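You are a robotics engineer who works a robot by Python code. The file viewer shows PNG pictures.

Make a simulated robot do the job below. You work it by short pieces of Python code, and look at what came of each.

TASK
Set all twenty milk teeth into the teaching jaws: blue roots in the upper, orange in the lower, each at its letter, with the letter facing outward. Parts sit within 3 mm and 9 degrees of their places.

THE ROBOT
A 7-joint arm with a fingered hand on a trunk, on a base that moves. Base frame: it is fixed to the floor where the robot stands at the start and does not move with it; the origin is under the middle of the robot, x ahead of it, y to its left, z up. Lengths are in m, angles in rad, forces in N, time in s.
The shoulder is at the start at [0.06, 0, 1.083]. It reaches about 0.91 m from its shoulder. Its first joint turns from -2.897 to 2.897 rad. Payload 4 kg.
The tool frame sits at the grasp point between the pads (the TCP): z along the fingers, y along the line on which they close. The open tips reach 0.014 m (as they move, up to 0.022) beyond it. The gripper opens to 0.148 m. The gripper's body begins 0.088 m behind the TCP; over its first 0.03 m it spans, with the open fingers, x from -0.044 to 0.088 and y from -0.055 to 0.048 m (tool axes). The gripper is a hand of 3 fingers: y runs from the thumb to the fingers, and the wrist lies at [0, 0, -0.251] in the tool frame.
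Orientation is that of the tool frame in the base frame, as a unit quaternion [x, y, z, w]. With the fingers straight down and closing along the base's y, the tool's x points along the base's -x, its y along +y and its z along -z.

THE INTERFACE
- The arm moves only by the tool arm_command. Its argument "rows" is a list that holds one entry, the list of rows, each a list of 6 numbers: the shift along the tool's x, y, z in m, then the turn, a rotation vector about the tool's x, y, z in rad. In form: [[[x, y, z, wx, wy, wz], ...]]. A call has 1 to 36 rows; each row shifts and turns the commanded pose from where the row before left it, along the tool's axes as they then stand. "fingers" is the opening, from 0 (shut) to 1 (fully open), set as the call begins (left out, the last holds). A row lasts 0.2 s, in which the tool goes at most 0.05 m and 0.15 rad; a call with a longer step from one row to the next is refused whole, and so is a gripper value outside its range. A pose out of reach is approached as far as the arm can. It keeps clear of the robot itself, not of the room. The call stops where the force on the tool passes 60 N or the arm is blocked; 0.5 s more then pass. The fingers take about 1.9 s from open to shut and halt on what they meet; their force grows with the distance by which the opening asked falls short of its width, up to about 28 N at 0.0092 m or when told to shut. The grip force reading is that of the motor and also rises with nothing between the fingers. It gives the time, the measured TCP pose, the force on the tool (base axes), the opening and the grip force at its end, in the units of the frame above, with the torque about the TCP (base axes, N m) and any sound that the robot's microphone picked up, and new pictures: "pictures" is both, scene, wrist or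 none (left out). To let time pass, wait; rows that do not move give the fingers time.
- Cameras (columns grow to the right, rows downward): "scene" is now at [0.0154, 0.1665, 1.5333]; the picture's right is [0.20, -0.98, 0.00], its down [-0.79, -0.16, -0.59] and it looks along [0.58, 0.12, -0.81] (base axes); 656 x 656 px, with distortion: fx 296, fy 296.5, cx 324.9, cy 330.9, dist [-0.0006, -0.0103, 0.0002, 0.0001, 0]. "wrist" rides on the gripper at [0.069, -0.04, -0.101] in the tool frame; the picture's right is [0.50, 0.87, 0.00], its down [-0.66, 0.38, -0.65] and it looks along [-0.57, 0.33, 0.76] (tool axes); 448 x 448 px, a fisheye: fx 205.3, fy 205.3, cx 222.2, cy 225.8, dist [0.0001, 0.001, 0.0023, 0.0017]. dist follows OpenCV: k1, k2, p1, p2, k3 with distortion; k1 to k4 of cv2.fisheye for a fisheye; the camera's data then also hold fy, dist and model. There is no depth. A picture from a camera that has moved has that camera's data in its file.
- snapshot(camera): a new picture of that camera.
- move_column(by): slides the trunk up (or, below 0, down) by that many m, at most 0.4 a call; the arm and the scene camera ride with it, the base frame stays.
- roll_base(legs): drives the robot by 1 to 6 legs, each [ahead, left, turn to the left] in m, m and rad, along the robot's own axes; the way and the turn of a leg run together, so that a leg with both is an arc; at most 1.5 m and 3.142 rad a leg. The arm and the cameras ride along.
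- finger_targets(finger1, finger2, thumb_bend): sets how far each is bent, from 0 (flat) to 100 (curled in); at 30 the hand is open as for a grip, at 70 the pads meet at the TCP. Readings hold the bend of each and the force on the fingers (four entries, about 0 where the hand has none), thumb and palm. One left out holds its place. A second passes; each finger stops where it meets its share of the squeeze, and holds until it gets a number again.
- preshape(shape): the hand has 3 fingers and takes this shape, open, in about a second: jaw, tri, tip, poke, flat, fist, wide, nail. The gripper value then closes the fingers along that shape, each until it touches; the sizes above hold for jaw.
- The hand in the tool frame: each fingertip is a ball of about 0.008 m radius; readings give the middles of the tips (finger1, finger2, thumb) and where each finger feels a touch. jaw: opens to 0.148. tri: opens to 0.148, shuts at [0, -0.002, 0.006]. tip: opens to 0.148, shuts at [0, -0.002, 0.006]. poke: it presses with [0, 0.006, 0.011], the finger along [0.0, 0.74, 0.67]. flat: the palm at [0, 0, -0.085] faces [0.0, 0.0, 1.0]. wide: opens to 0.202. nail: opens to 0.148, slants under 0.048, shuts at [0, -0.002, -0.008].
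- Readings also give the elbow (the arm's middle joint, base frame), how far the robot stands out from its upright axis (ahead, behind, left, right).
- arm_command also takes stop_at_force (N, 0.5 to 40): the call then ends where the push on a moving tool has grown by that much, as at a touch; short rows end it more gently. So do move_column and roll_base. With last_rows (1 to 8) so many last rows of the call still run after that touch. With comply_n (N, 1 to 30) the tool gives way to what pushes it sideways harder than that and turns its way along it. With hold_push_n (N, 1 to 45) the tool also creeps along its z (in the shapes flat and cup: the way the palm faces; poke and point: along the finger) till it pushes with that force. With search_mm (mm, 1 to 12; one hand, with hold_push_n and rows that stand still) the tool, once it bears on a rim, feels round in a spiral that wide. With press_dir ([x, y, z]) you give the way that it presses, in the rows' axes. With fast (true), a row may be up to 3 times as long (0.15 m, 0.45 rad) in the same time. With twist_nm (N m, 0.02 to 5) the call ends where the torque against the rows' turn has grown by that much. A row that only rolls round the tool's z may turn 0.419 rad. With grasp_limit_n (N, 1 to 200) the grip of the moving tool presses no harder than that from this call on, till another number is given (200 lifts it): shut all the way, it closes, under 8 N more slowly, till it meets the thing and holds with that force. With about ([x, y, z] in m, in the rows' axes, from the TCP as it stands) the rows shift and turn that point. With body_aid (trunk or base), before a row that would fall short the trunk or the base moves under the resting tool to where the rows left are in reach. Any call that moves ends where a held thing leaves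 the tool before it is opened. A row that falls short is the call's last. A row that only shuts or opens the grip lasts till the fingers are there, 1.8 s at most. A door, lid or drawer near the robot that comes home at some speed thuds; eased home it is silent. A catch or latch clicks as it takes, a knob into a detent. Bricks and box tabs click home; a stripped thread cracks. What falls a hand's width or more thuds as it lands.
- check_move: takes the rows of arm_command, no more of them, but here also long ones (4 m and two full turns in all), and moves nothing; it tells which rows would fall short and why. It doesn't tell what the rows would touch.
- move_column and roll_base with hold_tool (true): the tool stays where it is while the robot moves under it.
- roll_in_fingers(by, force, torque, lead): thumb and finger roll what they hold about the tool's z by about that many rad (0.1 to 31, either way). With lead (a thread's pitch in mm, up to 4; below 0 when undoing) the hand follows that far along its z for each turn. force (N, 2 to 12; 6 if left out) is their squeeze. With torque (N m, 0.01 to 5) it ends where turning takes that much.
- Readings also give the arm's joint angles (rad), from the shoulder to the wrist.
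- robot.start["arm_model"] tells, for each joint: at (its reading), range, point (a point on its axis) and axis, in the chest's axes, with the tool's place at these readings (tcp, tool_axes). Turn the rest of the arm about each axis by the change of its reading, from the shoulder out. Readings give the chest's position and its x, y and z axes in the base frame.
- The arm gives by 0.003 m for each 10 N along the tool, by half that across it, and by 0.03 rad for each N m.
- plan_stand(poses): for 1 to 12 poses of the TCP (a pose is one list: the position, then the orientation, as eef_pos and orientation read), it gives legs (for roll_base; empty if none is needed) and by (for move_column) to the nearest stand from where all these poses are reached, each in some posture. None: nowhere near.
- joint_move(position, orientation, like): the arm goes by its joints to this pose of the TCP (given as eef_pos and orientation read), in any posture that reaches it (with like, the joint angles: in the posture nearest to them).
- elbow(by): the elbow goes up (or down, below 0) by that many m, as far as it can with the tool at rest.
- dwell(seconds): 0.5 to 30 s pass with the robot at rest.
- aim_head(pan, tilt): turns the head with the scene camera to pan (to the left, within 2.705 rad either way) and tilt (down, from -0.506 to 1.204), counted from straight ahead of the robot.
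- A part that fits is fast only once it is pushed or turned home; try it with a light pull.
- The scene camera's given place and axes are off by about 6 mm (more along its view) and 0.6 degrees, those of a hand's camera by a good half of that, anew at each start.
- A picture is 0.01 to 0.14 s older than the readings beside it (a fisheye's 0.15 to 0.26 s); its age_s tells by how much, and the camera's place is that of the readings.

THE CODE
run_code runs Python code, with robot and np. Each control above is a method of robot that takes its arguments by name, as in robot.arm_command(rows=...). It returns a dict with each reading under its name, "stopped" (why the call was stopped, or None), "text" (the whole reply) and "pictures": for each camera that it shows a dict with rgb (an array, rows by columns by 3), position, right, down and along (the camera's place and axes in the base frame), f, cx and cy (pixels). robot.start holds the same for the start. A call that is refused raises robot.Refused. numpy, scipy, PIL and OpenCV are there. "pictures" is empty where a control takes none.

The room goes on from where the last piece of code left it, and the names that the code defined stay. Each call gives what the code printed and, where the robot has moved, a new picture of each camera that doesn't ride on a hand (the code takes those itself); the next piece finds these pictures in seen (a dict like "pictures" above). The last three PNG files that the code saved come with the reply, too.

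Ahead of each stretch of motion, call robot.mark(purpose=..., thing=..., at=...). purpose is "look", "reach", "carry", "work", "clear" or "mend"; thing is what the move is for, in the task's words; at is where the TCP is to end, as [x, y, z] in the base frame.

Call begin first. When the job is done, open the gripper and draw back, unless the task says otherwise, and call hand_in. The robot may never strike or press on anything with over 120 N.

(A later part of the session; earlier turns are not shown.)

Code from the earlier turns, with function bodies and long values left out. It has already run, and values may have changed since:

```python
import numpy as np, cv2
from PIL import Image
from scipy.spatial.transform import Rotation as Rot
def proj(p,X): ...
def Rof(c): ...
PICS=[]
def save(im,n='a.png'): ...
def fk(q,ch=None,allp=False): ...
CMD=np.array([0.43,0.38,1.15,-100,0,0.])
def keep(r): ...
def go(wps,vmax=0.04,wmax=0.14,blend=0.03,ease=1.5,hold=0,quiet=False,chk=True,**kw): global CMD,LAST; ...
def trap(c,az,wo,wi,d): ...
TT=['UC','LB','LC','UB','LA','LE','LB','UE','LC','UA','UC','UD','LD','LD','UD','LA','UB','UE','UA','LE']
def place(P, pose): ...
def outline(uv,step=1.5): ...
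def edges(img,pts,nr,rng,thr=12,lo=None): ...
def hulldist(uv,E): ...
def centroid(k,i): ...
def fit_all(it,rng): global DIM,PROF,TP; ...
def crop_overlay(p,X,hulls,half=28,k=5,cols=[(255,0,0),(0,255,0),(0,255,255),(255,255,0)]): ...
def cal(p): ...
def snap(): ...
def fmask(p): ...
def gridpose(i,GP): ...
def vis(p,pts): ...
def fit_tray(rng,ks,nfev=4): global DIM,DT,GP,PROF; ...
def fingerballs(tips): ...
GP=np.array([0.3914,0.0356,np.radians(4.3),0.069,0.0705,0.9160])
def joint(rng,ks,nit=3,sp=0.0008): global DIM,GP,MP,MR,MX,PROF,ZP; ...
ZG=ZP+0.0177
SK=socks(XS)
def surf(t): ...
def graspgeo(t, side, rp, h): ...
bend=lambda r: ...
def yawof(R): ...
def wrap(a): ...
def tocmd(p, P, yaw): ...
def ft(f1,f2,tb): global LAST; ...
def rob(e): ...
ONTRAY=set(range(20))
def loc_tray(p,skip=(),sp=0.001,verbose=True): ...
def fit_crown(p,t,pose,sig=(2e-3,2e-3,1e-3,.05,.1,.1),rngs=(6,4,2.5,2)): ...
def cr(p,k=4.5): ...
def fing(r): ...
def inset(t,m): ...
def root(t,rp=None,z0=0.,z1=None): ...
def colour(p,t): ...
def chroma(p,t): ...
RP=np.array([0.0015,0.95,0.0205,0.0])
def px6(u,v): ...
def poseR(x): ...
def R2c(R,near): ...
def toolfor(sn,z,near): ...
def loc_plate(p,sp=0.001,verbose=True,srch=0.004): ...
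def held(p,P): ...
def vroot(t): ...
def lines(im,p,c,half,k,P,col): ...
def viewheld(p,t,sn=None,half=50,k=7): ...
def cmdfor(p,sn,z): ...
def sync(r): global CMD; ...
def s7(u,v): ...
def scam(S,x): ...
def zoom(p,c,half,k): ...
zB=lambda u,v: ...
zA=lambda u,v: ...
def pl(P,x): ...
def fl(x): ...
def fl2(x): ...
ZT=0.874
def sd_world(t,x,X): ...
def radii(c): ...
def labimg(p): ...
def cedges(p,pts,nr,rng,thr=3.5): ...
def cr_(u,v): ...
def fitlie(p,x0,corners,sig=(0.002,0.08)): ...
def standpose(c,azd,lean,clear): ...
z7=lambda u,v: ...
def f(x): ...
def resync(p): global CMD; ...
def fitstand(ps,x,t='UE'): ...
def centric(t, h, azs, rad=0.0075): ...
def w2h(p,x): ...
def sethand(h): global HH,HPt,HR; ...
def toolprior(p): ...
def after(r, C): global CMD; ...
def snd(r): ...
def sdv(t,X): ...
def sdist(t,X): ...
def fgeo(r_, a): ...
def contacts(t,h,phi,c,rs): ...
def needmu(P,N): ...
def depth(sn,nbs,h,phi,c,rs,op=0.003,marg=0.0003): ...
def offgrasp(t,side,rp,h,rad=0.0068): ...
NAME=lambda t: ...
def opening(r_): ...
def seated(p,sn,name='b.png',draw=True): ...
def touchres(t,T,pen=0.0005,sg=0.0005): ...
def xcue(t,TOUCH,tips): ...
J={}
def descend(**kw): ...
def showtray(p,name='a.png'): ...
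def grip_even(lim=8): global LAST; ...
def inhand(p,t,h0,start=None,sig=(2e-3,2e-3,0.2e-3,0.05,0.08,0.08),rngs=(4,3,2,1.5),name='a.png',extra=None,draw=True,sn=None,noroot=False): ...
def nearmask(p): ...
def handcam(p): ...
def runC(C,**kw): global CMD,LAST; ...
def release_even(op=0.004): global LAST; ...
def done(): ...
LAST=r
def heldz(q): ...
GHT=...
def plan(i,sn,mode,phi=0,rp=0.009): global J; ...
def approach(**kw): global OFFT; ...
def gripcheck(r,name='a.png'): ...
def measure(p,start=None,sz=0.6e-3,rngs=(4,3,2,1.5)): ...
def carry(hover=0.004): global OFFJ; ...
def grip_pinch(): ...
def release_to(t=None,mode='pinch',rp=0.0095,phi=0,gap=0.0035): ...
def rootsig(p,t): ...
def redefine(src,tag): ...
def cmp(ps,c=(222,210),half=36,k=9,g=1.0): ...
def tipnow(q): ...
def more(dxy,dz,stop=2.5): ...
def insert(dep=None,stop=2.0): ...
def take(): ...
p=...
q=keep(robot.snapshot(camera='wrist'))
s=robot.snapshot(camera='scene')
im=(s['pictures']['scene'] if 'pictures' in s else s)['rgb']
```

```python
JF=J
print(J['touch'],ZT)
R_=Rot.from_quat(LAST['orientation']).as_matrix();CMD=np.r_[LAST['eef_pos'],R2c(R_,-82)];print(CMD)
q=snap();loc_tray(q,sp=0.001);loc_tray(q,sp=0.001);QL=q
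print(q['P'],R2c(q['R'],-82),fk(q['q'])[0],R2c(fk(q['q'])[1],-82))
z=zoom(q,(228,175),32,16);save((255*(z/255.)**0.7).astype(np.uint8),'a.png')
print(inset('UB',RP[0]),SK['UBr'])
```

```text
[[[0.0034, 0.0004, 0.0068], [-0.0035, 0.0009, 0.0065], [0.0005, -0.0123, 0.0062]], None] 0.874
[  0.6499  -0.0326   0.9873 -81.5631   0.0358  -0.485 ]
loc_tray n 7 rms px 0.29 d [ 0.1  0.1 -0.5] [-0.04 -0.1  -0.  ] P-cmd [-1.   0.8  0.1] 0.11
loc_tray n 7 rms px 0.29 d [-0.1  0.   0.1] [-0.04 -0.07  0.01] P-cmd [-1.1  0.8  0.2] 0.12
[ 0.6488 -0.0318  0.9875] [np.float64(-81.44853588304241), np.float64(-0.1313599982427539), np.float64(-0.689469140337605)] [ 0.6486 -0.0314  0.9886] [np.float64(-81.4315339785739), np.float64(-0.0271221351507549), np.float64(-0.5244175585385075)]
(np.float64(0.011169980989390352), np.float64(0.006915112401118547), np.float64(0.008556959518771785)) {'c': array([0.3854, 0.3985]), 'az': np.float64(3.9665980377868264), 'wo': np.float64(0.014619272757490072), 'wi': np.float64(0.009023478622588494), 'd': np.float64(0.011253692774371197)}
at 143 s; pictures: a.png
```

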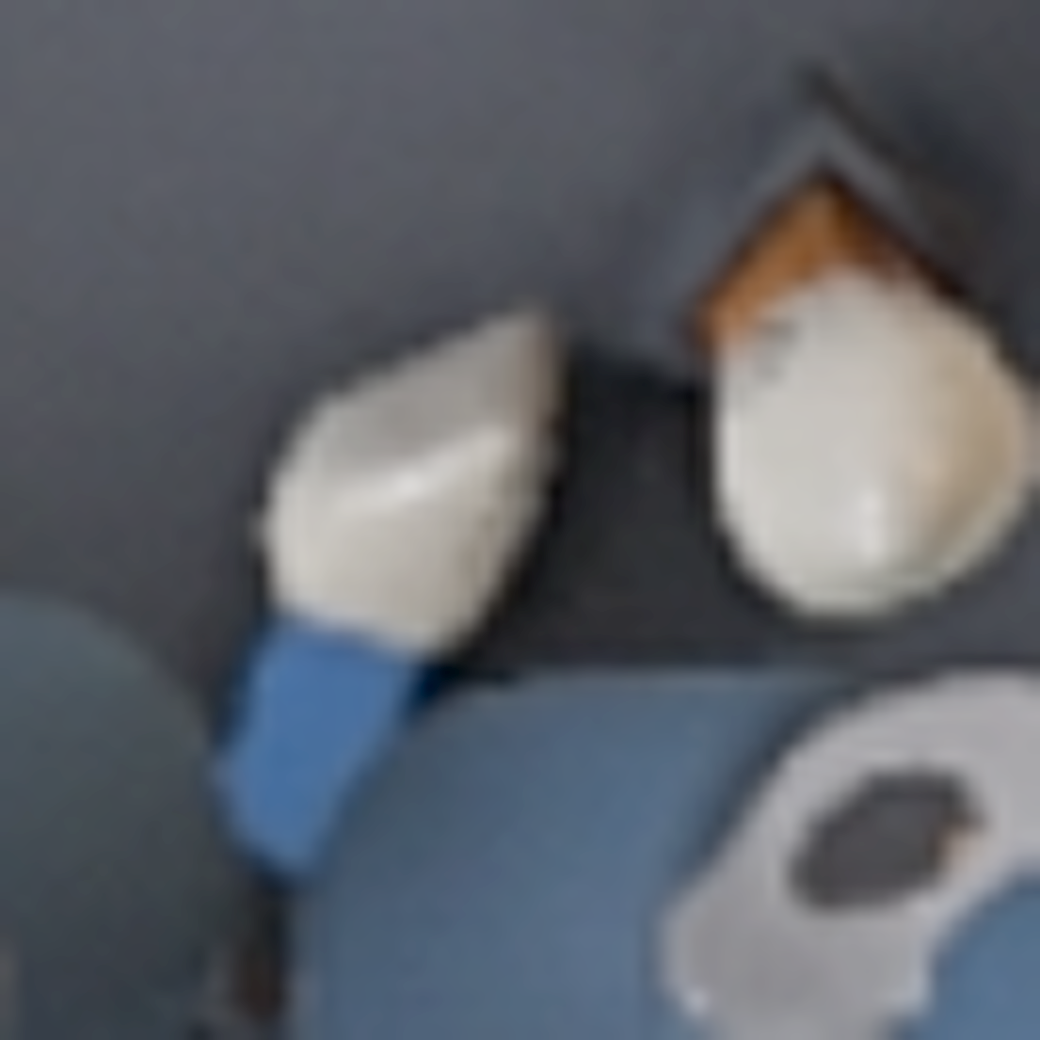

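```python
for t,sn,nb in (('LA','LAr',['LAl']),('UA','UAr',['UAl']),('UB','UBl',['UAl']),('LB','LBl',['LAl']),('UC','UCl',['UBl']),('LC','LCl',['LBl'])):
    for mode,phi,rp in (('pinch',0,0.009),('pinch',0,0.011),('even',0,0),('even',30,0),('even',15,0)):
        row=[]
        for h in np.arange(0.002,0.0091,0.001):
            if mode=='even': c,rc=centric(t,h,phi+np.array([0,120,240]),0.006);rs=[rc]*3
            else: c,rs=offgrasp(t,1,rp,h,0.006)
            row.append('%2.0f/%4.1f'%(needmu(*contacts(t,h,phi,c,rs)),depth(sn,nb,h,phi,c,rs)*1e3))
        print(t,mode,phi,rp,' '.join(row))
```

```text
LA pinch 0 0.009 14/ 1.5 14/ 3.0  8/ 4.5  1/ 5.5  9/ 6.0 14/ 7.0 15/ 8.0 14/ 8.5
LA pinch 0 0.011 14/-1.0 13/ 0.0  8/ 1.5  1/ 2.5  5/ 3.5  4/ 4.5  7/ 5.5 10/ 6.0
LA even 0 0 13/-3.5 13/-2.5  9/-1.0  4/ 0.0  7/ 1.0  5/ 2.0  5/ 3.0 10/ 4.0
LA even 30 0 13/-6.5 13/-5.5 12/-4.5 14/-3.5 18/-2.5 22/-1.5 23/-0.5 22/ 0.5
LA even 15 0 13/-6.0 14/-5.0 11/-4.0 11/-3.0 13/-2.0 16/-1.0 11/ 0.0 14/ 1.0
UA pinch 0 0.009 13/ 2.0 14/ 3.0 13/ 4.5  9/ 5.5  2/ 7.0  8/ 7.5 18/ 8.5 18/ 9.0
UA pinch 0 0.011 15/ 0.0 15/ 1.0 15/ 2.5 10/ 3.5  1/ 4.5  8/ 5.5 15/ 6.5 15/ 7.0
UA even 0 0 16/-4.5 18/-3.5 18/-2.5 11/-1.5  4/-0.5  2/ 0.5  4/ 1.5  3/ 2.5
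UA even 30 0 18/-10.5 16/-9.5 15/-8.5 16/-7.5 18/-6.5 20/-5.5 22/-4.5 27/-3.5
UA even 15 0 17/-9.0 17/-8.0 17/-7.0 13/-6.0 11/-5.0 14/-4.5 15/-3.5 15/-2.5
UB pinch 0 0.009 14/ 1.5 15/ 2.5 12/ 4.0  4/ 5.0  5/ 6.0 15/ 6.5 16/ 7.5 17/ 8.0
UB pinch 0 0.011 16/-1.0 16/ 0.0 12/ 1.5  4/ 2.5  5/ 3.5 10/ 4.5 10/ 5.5 11/ 6.0
UB even 0 0 15/-5.0 16/-3.5 12/-2.5  6/-1.5  3/-0.5  5/ 0.5  4/ 1.5  4/ 2.5
UB even 30 0 15/ 2.5 15/ 3.5 13/ 4.5 14/ 5.5 18/ 7.0 21/ 8.0 25/ 9.0 24/10.0
UB even 15 0 15/-1.5 16/ 0.0 14/ 1.0 10/ 2.0 14/ 3.0 15/ 4.0 12/ 5.5 13/ 6.5
LB pinch 0 0.009 13/ 3.0 13/ 4.0 12/ 5.5  7/ 6.5  2/ 7.5 11/ 8.5 15/ 9.5 15/10.0
LB pinch 0 0.011 13/ 0.5 14/ 1.5 13/ 3.0  7/ 4.5  1/ 5.5  7/ 6.0  8/ 7.0  8/ 8.0
LB even 0 0 13/-2.0 14/-1.0 15/ 0.0  8/ 1.0  3/ 2.0  5/ 3.0  5/ 4.0  4/ 5.0
LB even 30 0 14/ 4.0 14/ 5.0 12/ 6.5 13/ 7.5 15/ 8.5 17/ 9.5 21/10.5 22/11.5
LB even 15 0 13/ 1.0 13/ 2.0 15/ 3.0 10/ 4.0 11/ 5.0 14/ 6.5 13/ 7.5 12/ 8.5
UC pinch 0 0.009 11/10.5  9/12.0  9/13.5  9/15.0  5/16.0  3/17.0  9/18.0 15/18.0
UC pinch 0 0.011 12/ 5.0 10/ 6.5 10/ 8.0  9/ 9.5  4/11.0  2/12.0  8/13.0 12/13.5
UC even 0 0 13/-2.0 14/-1.0 14/ 0.5 12/ 1.5  9/ 2.5  3/ 3.5  7/ 4.5  8/ 5.5
UC even 30 0 16/10.0 17/11.5 17/12.5 14/14.0 10/15.0 10/16.5 13/18.0 17/18.0
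UC even 15 0 13/ 2.5 14/ 3.5 14/ 4.5 14/ 5.5 10/ 6.5  7/ 8.0  9/ 9.0 11/10.0
LC pinch 0 0.009 10/ 3.5  9/ 5.0  8/ 6.0  9/ 7.5  3/ 8.5  3/ 9.5 11/10.5 10/11.0
LC pinch 0 0.011 11/ 0.5 10/ 2.0 10/ 3.0 11/ 4.5  3/ 5.5  2/ 6.5  9/ 7.5  8/ 8.5
LC even 0 0 12/-4.5 12/-3.5 12/-2.5 10/-1.5  6/ 0.0  3/ 1.0  7/ 2.0  8/ 3.0
LC even 30 0 14/ 4.0 14/ 5.0 14/ 6.5 11/ 7.5 10/ 8.5 11/ 9.5 16/10.5 17/11.5
LC even 15 0 11/-0.5 11/ 0.5 11/ 1.5 11/ 3.0  8/ 4.0  9/ 5.0 10/ 6.0  9/ 7.0
at 143 s; pictures: none, as the robot has not moved
```

```python
print([(k,p['position'].round(3).tolist()) for k,p in enumerate(PICS) if k>len(PICS)-20])
g=gridpose(9,GP);ims=[]
for p in (QL,JF['hover']):
    c=proj(p,g[:3]-[0,0,0.015])[0];print(c);z=zoom(p,np.round(c),22,14);ims.append((255*(z/255.)**0.55).astype(np.uint8))
save(np.hstack(ims),'a.png')
```

```text
[(55, [0.551, 0.184, 1.058]), (56, [0.55, 0.184, 1.029]), (57, [0.55, 0.184, 1.029]), (58, [0.335, 0.306, 1.043]), (59, [0.339, 0.307, 1.037]), (60, [0.338, 0.307, 1.034]), (61, [0.338, 0.307, 1.033]), (62, [0.489, 0.109, 1.06]), (63, [0.491, 0.109, 1.029]), (64, [0.491, 0.109, 1.029]), (65, [0.321, 0.466, 1.04]), (66, [0.32, 0.459, 1.034]), (67, [0.32, 0.459, 1.03]), (68, [0.32, 0.458, 1.029]), (69, [0.635, -0.021, 1.063]), (70, [0.636, -0.021, 1.028]), (71, [0.635, -0.021, 1.027]), (72, [0.598, 0.029, 1.087]), (73, [0.599, 0.028, 1.084])]
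[158.9843  16.2494]
[142.2596 -52.6749]
at 143 s; pictures: a.png
```

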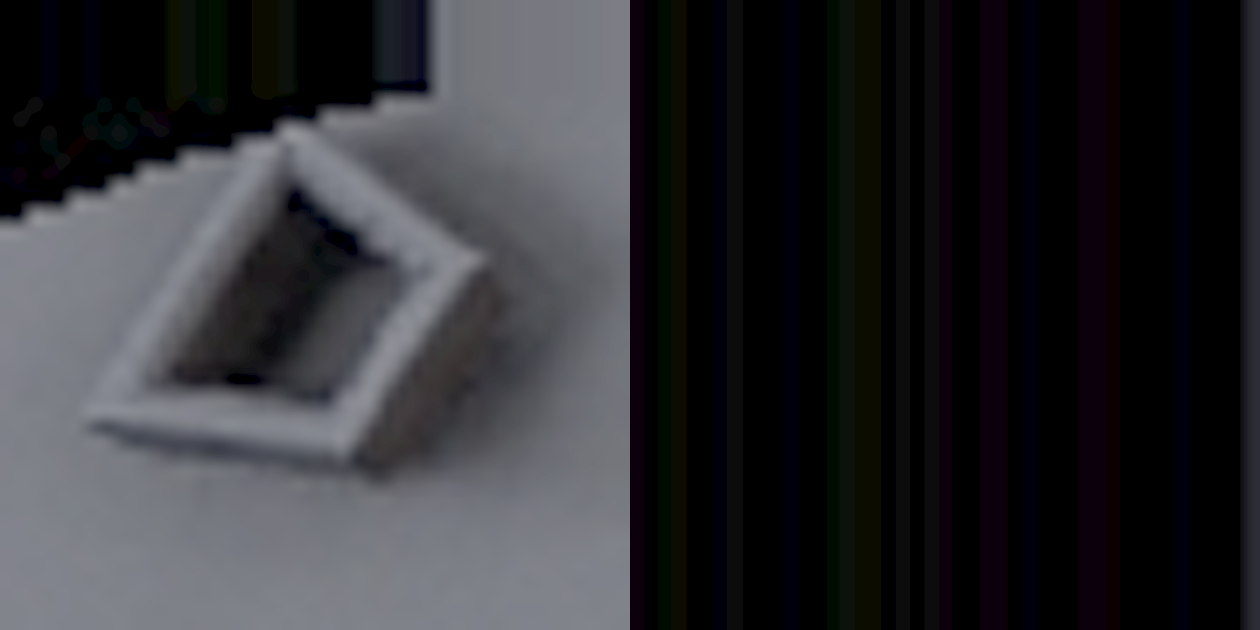

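```python
def collar(i,z,w):
    g=gridpose(i,GP);t=TT[i];T=trap(np.array([RP[3],0.]),0.,*inset(t,RP[0]-w));return place(np.c_[T,np.zeros(4)],np.r_[g[:2],z,g[3:]])
ims=[]
for k,i in ((62,10),(73,10),(62,9),(73,11)):
    p=PICS[k];X=np.r_[gridpose(i,GP)[:2],0.902];c=np.round(proj(p,X)[0]).astype(int);half=18;kk=16
    z=zoom(p,c,half,kk);z=(255*(z/255.)**0.5).astype(np.uint8)
    lines(z,p,c,half,kk,collar(i,0.907,0.0035),(255,255,0));lines(z,p,c,half,kk,collar(i,0.899,0.0035),(255,0,0));ims.append(z)
save(np.vstack([np.hstack(ims[:2]),np.hstack(ims[2:])]),'a.png')
```

```text
at 143 s; pictures: a.png
```

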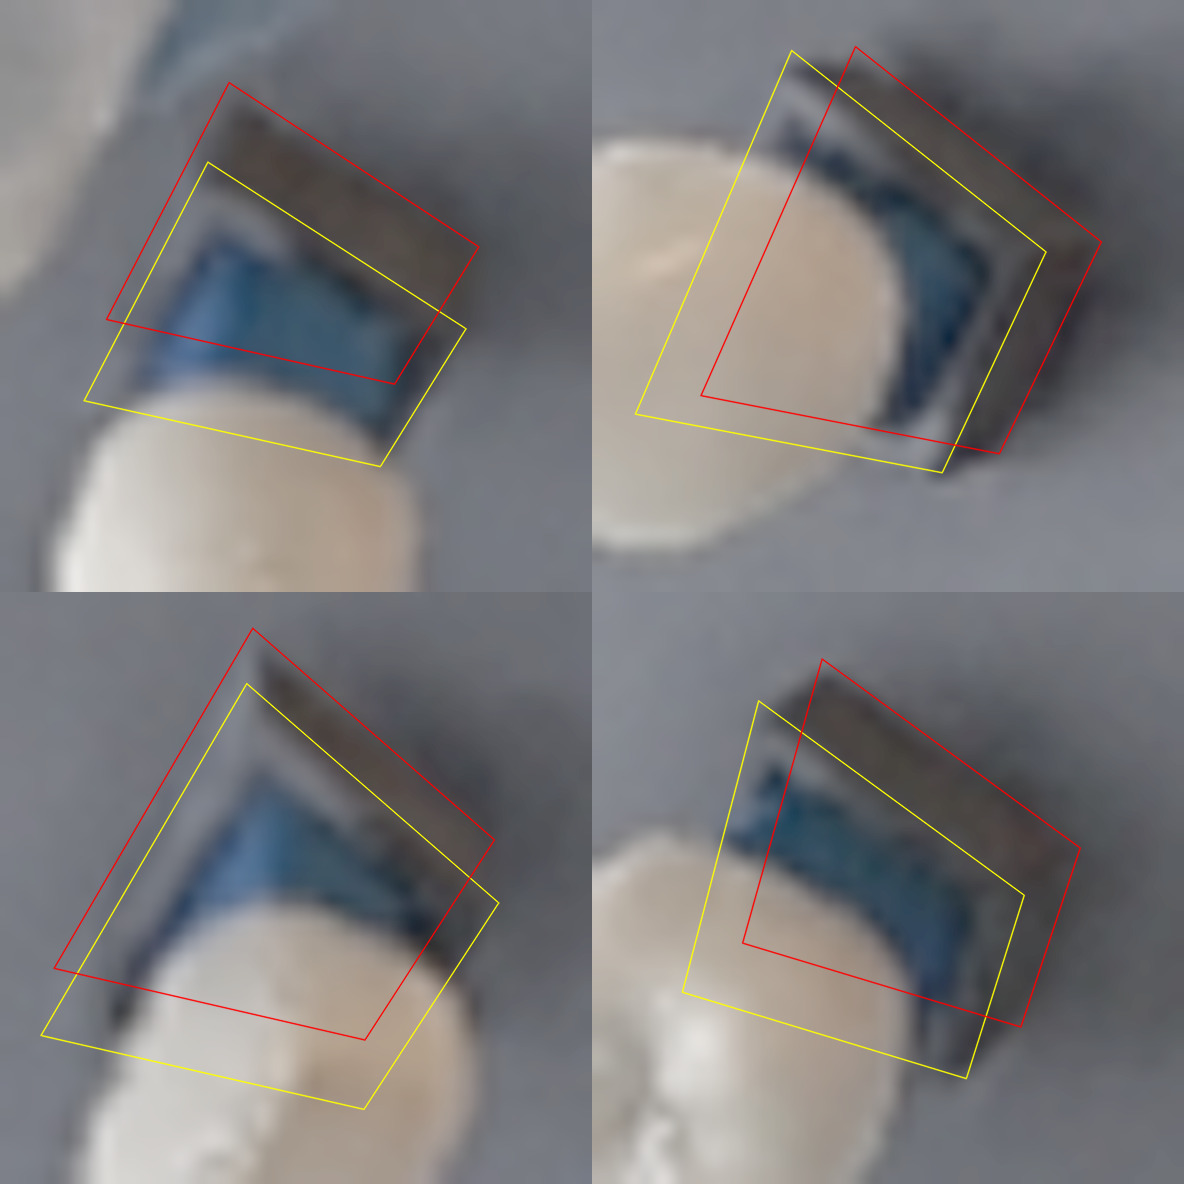

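```python
GHT.update({'UB':0.0045,'LB':0.0048,'UC':0.0072,'LC':0.007})
ZTR=0.899
plan(1,'LBl','pinch',rp=0.0095)
robot.mark(purpose='reach',thing=NAME('LB'),at=J['P'].tolist())
r=ft(bend(J['rs'][1]+0.0035),bend(J['rs'][2]+0.0035),bend(J['rs'][0]+0.0035))
P=J['P'];hv=np.r_[P[:2]-[0.0007,-0.0006],0.962-0.0005,J['psi'],0,0];u1=hv.copy();u1[2]=0.98
r=go([u1,hv],blend=0.02,vmax=0.04);p=snap();loc_tray(p,sp=0.0007);J['hover']=p;OFFT=p['P']-p['cmd'][:3]
print(np.degrees(Rot.from_matrix(p['R']@Rof(p['cmd']).T).as_rotvec()).round(2))
showtray(p,'b.png');QL2=p
X=np.array([0.655,-0.045,0.906]);z=zoom(p,np.round(proj(p,X)[0]),32,14);save((255*(z/255.)**0.7).astype(np.uint8),'a.png')
```

```text
LBl from 1 pinch c [-7.5  0. ] rs [21.2  9.5  9.5] psi -85.8 neighbours ['LAl', 'LAr'] depth 7.0
t 144.3 r [14.  12.3 26.2] z [4.6 6.1 6. ] ff [0.1, 0.0, 0.1, 0.0, 0.1, 0.1] gf 0.1 F [-0.2, 0.0, -0.1] None
t 145.7 cmd [  0.6683   0.056    0.9615 -85.8236] err mm [-2.1  0.9 -0.9] deg [-0.   0.2  0.1] F [0.0, 0.4, -0.1] w 0.0199 gf 0.0 j7 -0.192 stop None
loc_tray n 6 rms px 0.37 d [0.5 0.2 1. ] [-0.11 -0.01  0.1 ] P-cmd [-1.5  0.4  0.5] 0.32
[-0.06  0.09  0.32]
at 146 s; pictures: scene, b.png, a.png
```

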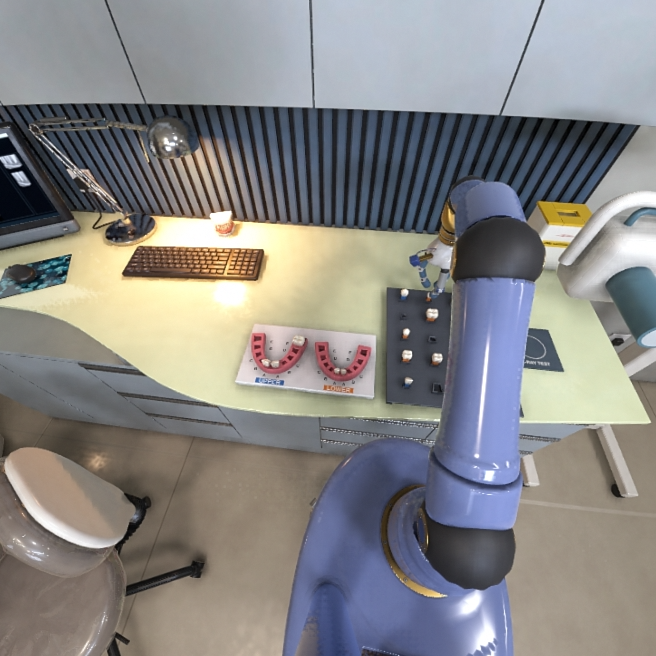

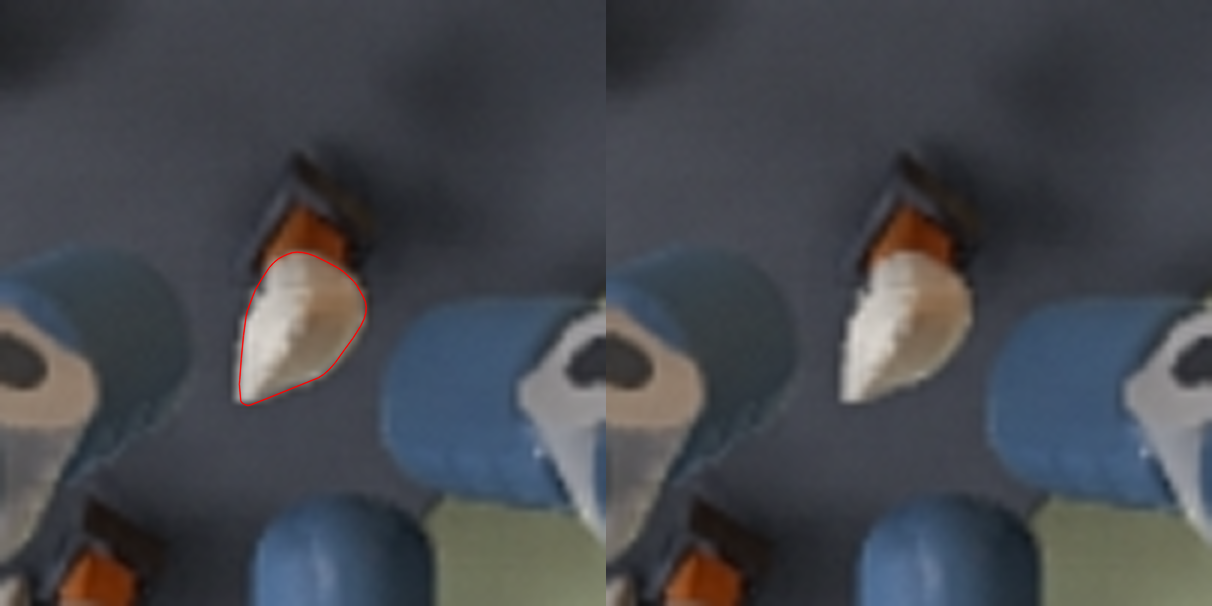

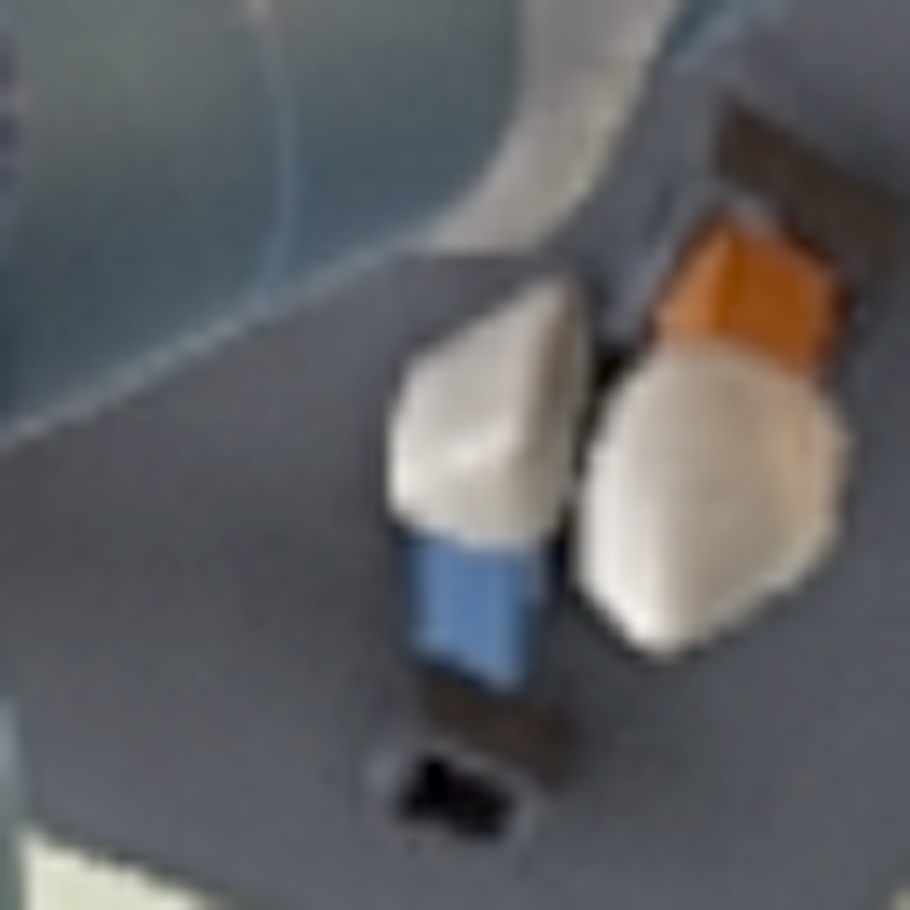

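```python
Rn=Rot.from_rotvec(np.radians([0.03,0.42,0.33])).as_matrix()@Rof(CMD)
CMD=np.r_[CMD[:3]+[-0.0022,0.001,-0.0008],R2c(Rn,CMD[3])];J['hover']['cmd']=CMD.copy();OFFT=J['hover']['P']-CMD[:3]
def testlift(dz=0.005):
    robot.mark(purpose='carry',thing=NAME(J['t']),at=(CMD[:3]+[0,0,dz]).tolist())
    r=go([CMD+[0,0,dz,0,0,0]],vmax=0.003,ease=0.5,hold=2,chk=False);fing(r);J['touch'].append(r.get('touch'))
    p=snap();J['lift']=p;h=inhand(p,J['t'],J['hp'],start=HH,sig=(2e-3,2e-3,0.5e-3,0.025,0.08,0.08),extra=xcue(J['t'],J['touch'],p['tips']),name='a.png',noroot=True);sethand(h)
    T=np.array([t for t in J['touch'] if t is not None and len(t)==3]);print('mean touch z',(T[:,:,2].mean(0)*1e3).round(1));cmp([J['held'],p]);return r
ok=take();print(J['touch'])
if ok: testlift()
```

```text
t 146.8 cmd [  0.6683   0.056    0.9296 -85.8161] err mm [ 1.5 -0.5  0.1] deg [-0.  -0.1 -0.4] F [0.1, -0.9, -0.6] w 0.0199 gf 0.2 j7 -0.192 stop None
  r [14.  13.5 26.2] z [4.6 5.6 6. ] ff [0.0, 0.0, 0.0, 0.1, 0.0, 0.1] touch None
loc_tray n 6 rms px 0.42 d [0.1 0.5 2. ] [-0.02 -0.09  0.08] P-cmd [ 0.8 -0.8  3. ] -0.15
tooth in hand frame [ -0.1  -7.5 -12.2] (picture only [ -0.2  -7.6 -13. ] ) planned [  0.   -7.5 -11.3]
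t 148.1 r [ 8.4  7.4 18.2] z [6.2 5.9 6.4] ff [4.5, 4.4, 0.0, 0.0, 6.5, 0.1] gf 7.4 F [-0.2, 0.5, 0.3] None
  normal slopes deg [ 2.  1. -6.]
inhand d [-0.4 -0.  -0.1] yaw,tilts [ 0.3 -0.6 -0.8] tip d [-0.1 -0.2 -0.1] n 44 0 rms 0.47 None cue [ 0.5 -0.5]
grip ok True
[[[0.004, -0.0003, 0.0064], [-0.004, -0.0003, 0.006], [0.0016, -0.0122, 0.0058]]]
t 149.2 cmd [  0.6683   0.056    0.9346 -85.8161] err mm [ 1.7 -1.1  0.6] deg [-0.2 -0.3 -0.4] F [-1.0, 0.2, -1.0] w 0.0086 gf 8.2 j7 -0.19 stop None
  r [ 6.8  8.1 17.8] z [5.8 6.3 6.7] ff [5.0, 4.4, 0.0, 0.0, 7.0, 0.1] touch [[0.0046, -0.0004, 0.0047], [-0.0037, 0.0004, 0.0055], [0.001, -0.0127, 0.0059]]
inhand d [-0.   0.2 -0.3] yaw,tilts [ 0.2 -0.8  0.5] tip d [-0.2 -0.1 -0.3] n 36 0 rms 0.2 None cue [-1.5 -0.4]
mean touch z [5.6 5.8 5.8]
at 149 s; pictures: scene, a.png, b.png
```

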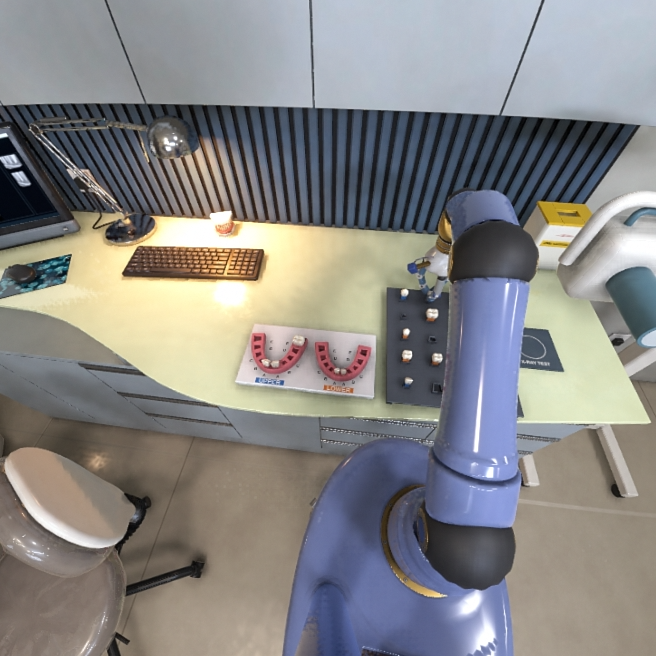

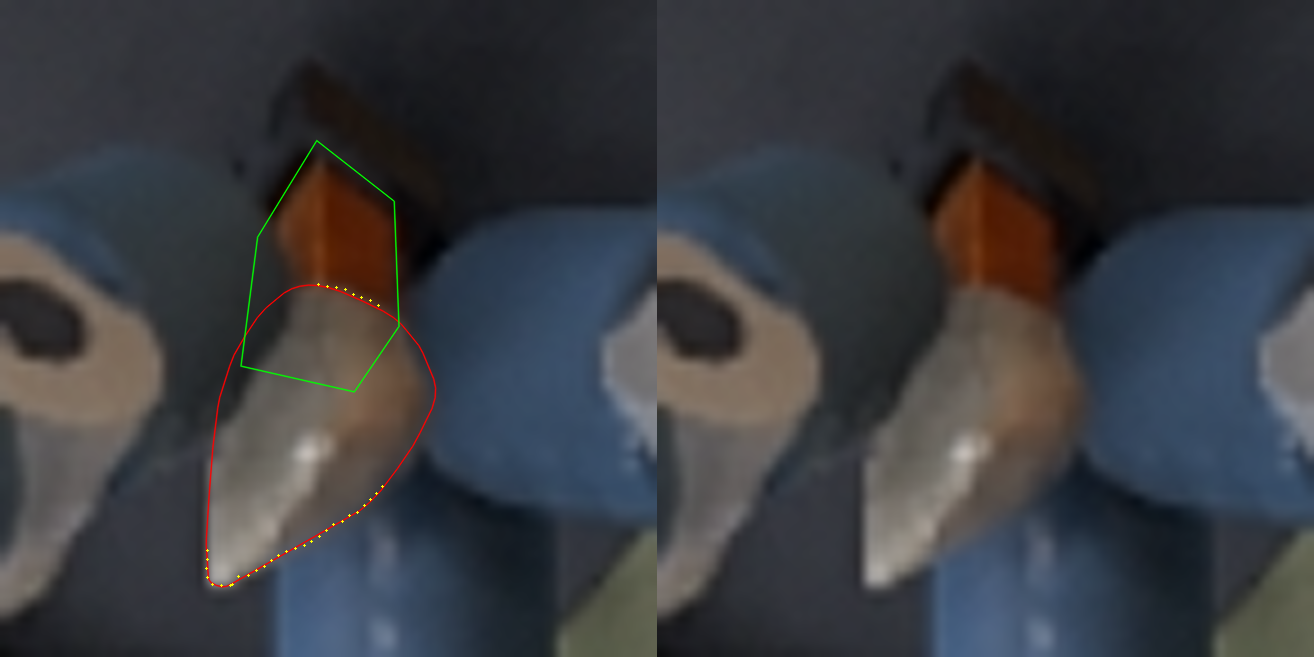

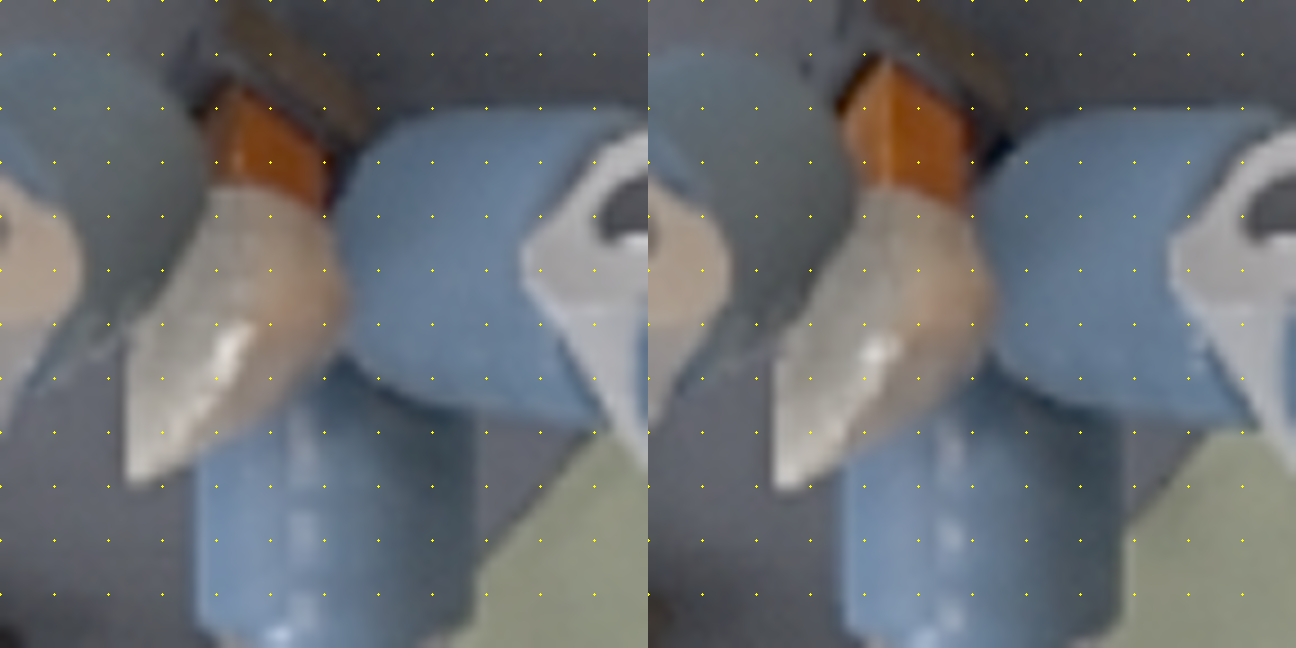

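```python
p=carry(0.005)
cmp([JF['held'],J['held']])
```

```text
t 152.3 cmd [   0.3951    0.2794    0.9444 -118.913 ] err mm [ 2.3  0.  -1.9] deg [-0.  -0.1 -0.4] F [0.6, 0.2, 1.0] w 0.0086 gf 8.0 j7 1.105 stop None
  r [ 8.5  8.1 17.8] z [5.4 6.3 6.7] ff [5.2, 4.5, 0.1, 0.1, 6.7, 0.0] touch [[0.004, -0.0002, 0.0046], [-0.0026, -0.0001, 0.0048], [0.0014, -0.0116, 0.0063]]
loc_plate n 8 rms px 0.09 d [-0.7 -0.7 -0.3] [-0.01  0.   -0.04] P-cmd [ 1.6 -0.9 -2. ] [-0.01 -0.24 -0.49]
inhand d [-0.2  0.1  0.2] yaw,tilts [-0.9 -0.9 -1.3] tip d [ 0.2 -0.2  0.2] n 36 30 rms 0.53 0.46 cue [-0.1 -0.6]
tip [ 1.2 -1.   2.7] crown [ 1.5 -0.5 23.2]
at 152 s; pictures: scene, a.png, b.png
```

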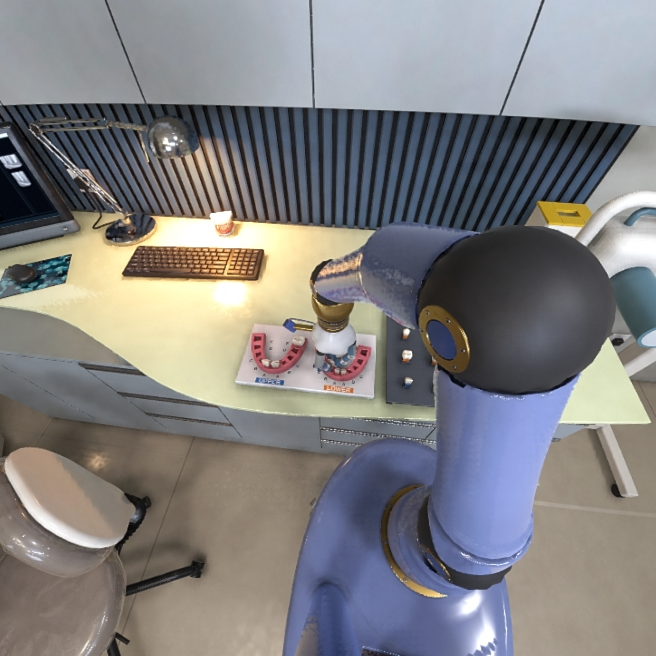

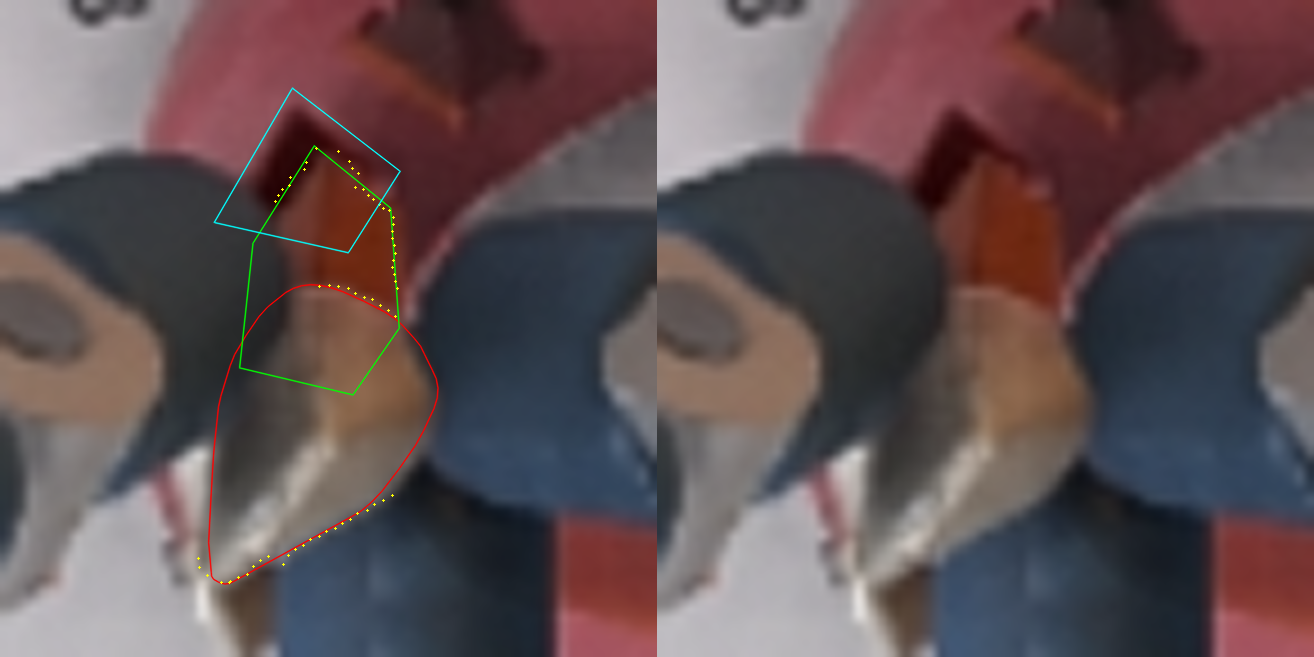

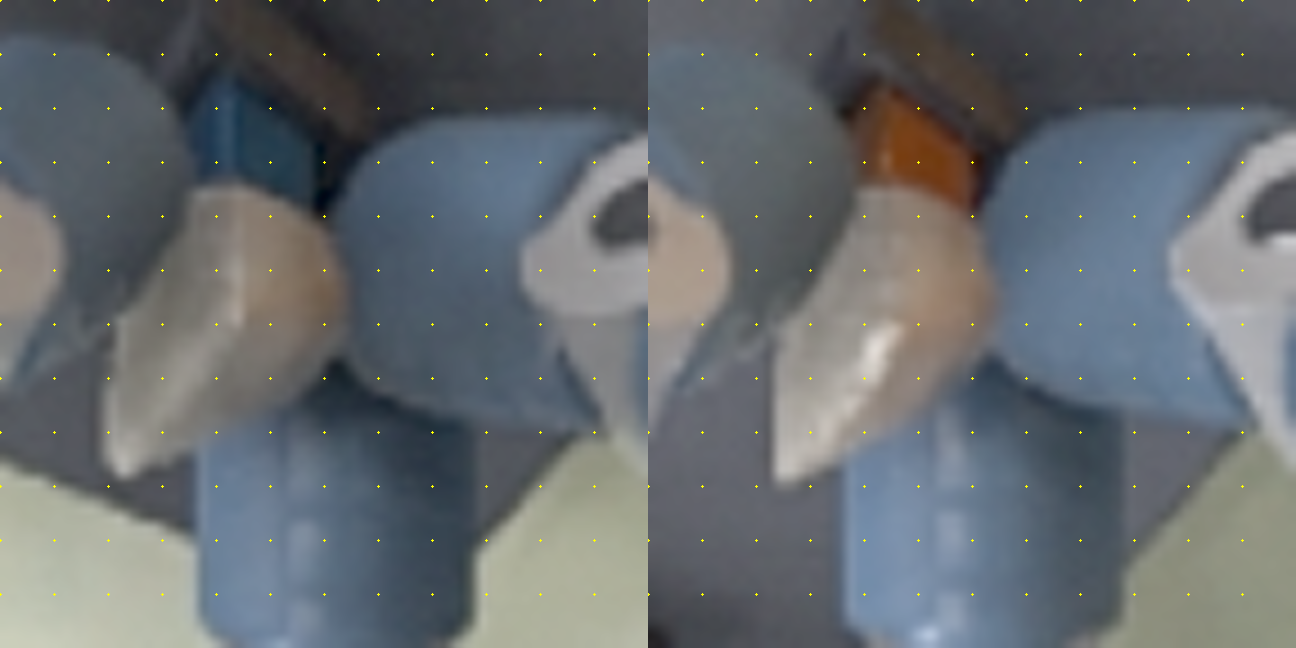

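```python
r=insert(dep=0.0085)
```

```text
t 154.2 cmd [   0.393     0.2789    0.9394 -117.3635] err mm [ 1.7  1.4 -2.6] deg [-0.1 -0.5 -0.2] F [-0.4, 0.1, 0.5] w 0.0085 gf 8.9 j7 1.061 stop stopped in row 7: the force on the tool changed by as much as was asked; the commanded pose now lies on the row's line, as far along as the tool got
  r [ 8.5  8.1 17.8] z [5.4 6.3 6.7] ff [5.3, 4.8, 0.0, 0.1, 6.9, 0.0] touch [[0.0042, 0.001, 0.0051], [-0.0032, -0.0001, 0.0042], [0.0013, -0.0127, 0.0064]]
loc_plate n 8 rms px 0.09 d [-1.  -0.5 -0.3] [-0.01 -0.    0.01] P-cmd [ 1.6 -0.  -2.1] [-0.03 -0.55 -0.3 ]
tip now [-0.6  0.  -2.3]
held vs estimate mm [ 0. -0. -0.] [-0.4 -0.3 -0.2]
at 154 s; pictures: scene, a.png
```

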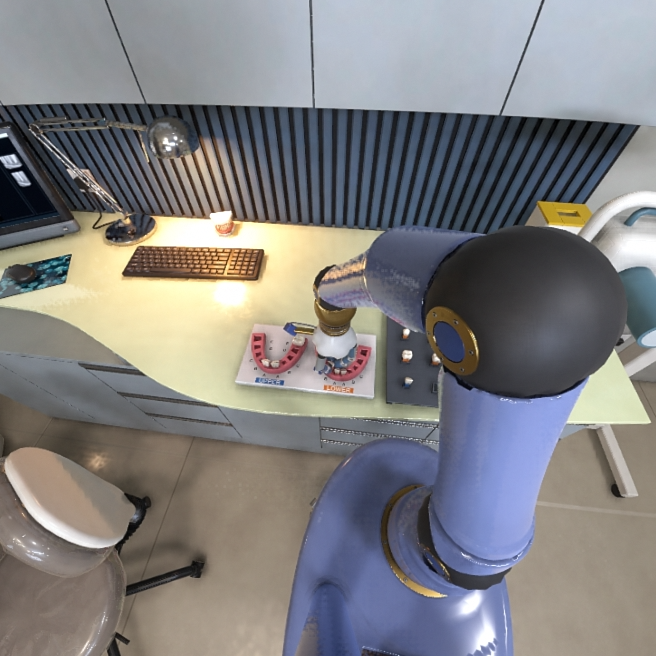

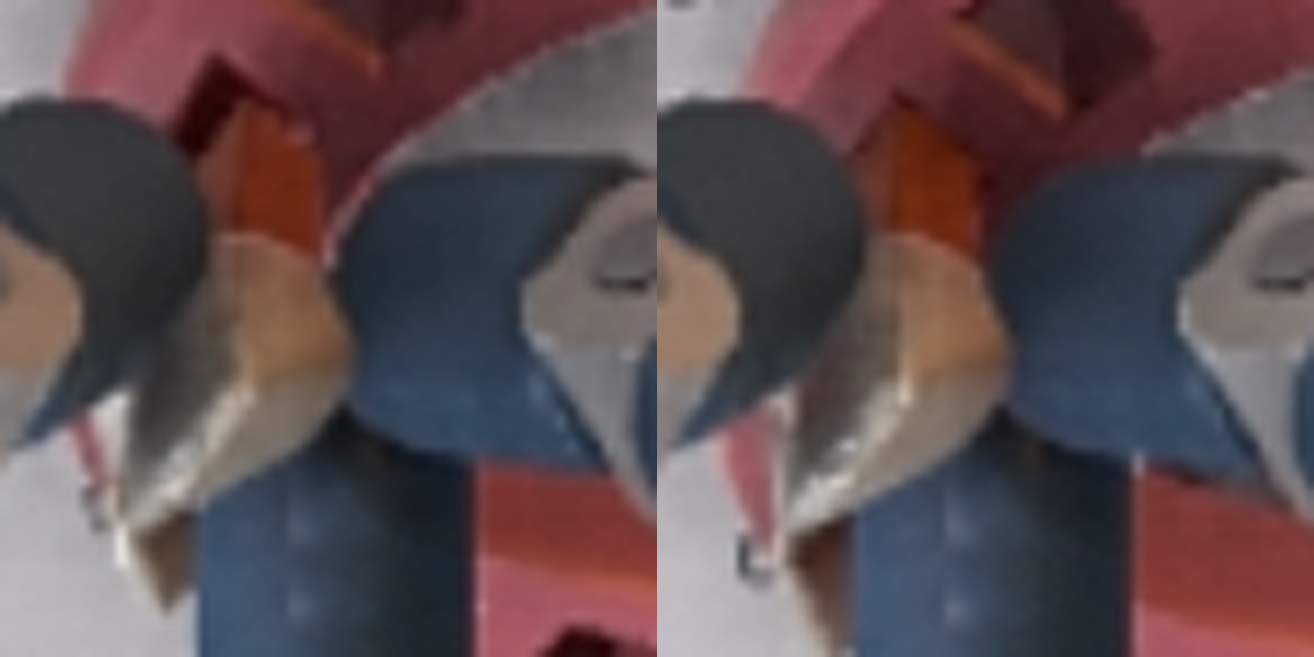

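```python
r=more((0.0003,-0.0002),0.0055);heldz(J['in'])
```

```text
t 155.6 cmd [   0.3933    0.2787    0.9337 -117.3635] err mm [ 2.5  0.4 -2.6] deg [-0.1 -0.5 -0.2] F [-0.1, -1.4, 0.4] w 0.0085 gf 8.9 j7 1.058 stop None
  r [ 8.5  8.1 17.8] z [5.4 6.3 6.7] ff [5.4, 5.0, 0.0, 0.0, 7.0, 0.1] touch [[0.0048, 0.0002, 0.0048], [-0.0033, -0.0004, 0.0043], [0.001, -0.012, 0.0063]]
loc_plate n 7 rms px 0.1 d [-0.8  0.1  0.8] [0.01 0.01 0.05] P-cmd [ 1.3  0.3 -1.6] [-0.1  -0.5  -0.27]
tip now [-0.6  0.1 -7.6]
held vs estimate mm [ 0.  -0.  -0.1] [-0.7 -0.5 -0.5]
at 156 s; pictures: scene, a.png
```

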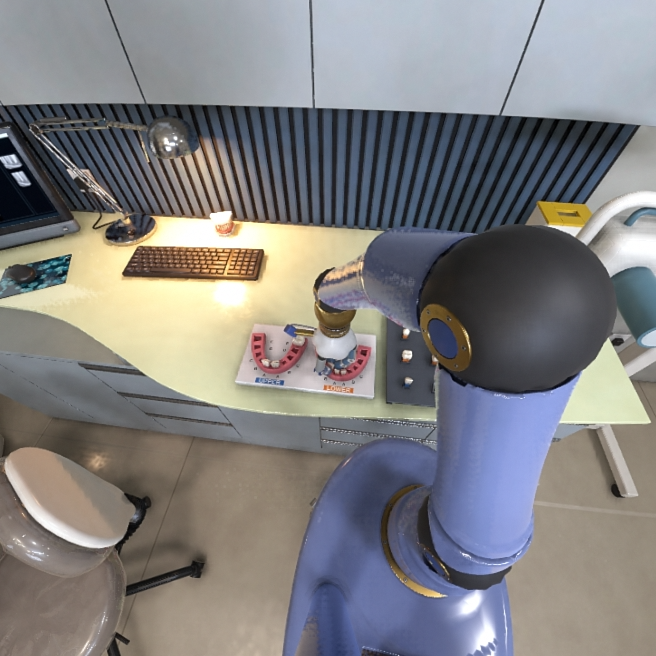

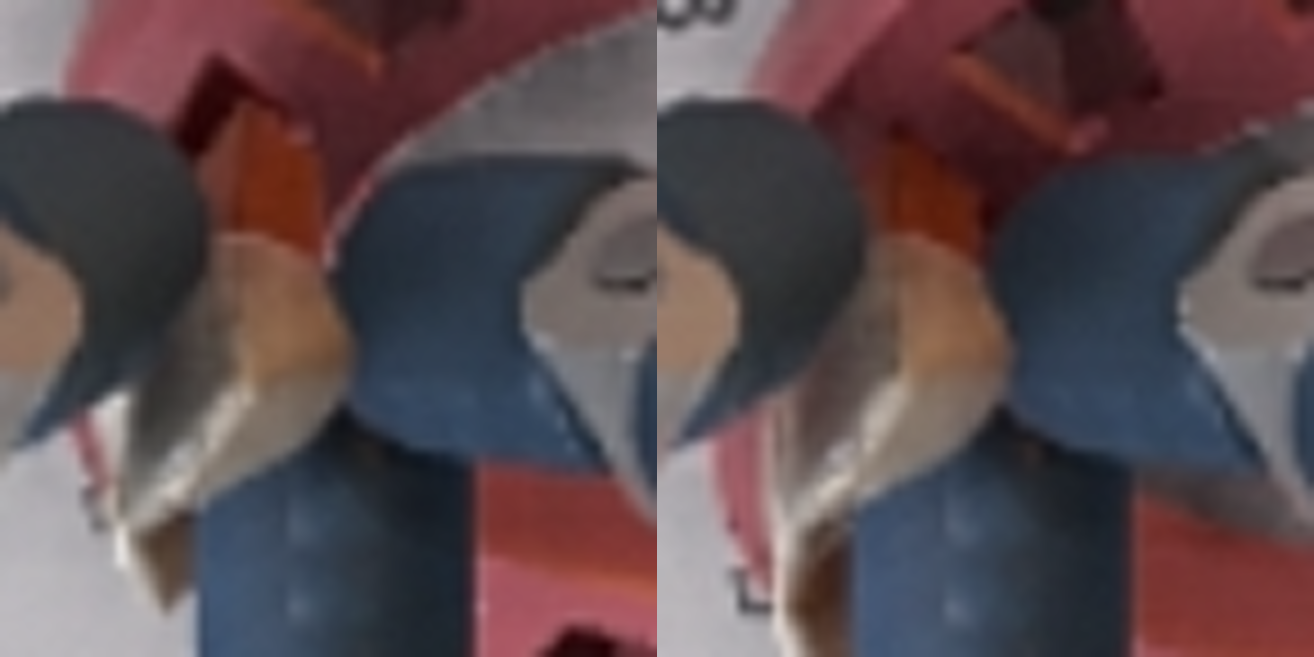

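```python
d=release_to('LB')
im1=np.array(Image.open('b.png'));Image.fromarray(im1).save('c.png')
if abs(d[2])<0.0015:
    plan(6,'LBr','pinch',rp=0.0095);p=approach();showtray(p,'b.png')
```

```text
next [24.7 13.  13. ] min [24.2 12.5 12.5]
t 156.6 r [13.8 14.1 25.8] z [5.5 5.7 5.7] ff [0.0, 0.1, 0.0, 0.0, 0.0, 0.0] gf 0.0 F [0.6, 0.4, -0.4] None
seat LBl d mm [ 0.2  0.  -0. ] deg [-0.8 -0.2 -0.1] n 68
LBr from 6 pinch c [-7.5  0. ] rs [21.2  9.5  9.5] psi -85.8 neighbours ['LAl', 'LAr'] depth 7.0
t 159.4 cmd [  0.6057  -0.0189   0.9642 -85.8236] err mm [ 2.4 -1.2  0.1] deg [-0.2 -0.2 -0.2] F [-0.4, -0.5, -0.5] w 0.02 gf 0.1 j7 -0.349 stop None
loc_tray n 5 rms px 0.34 d [ 0.6 -1.  -0.5] [ 0.02  0.02 -0.03] P-cmd [ 2.4 -1.1 -0.4] -0.16
at 159 s; pictures: scene, c.png, b.png
```

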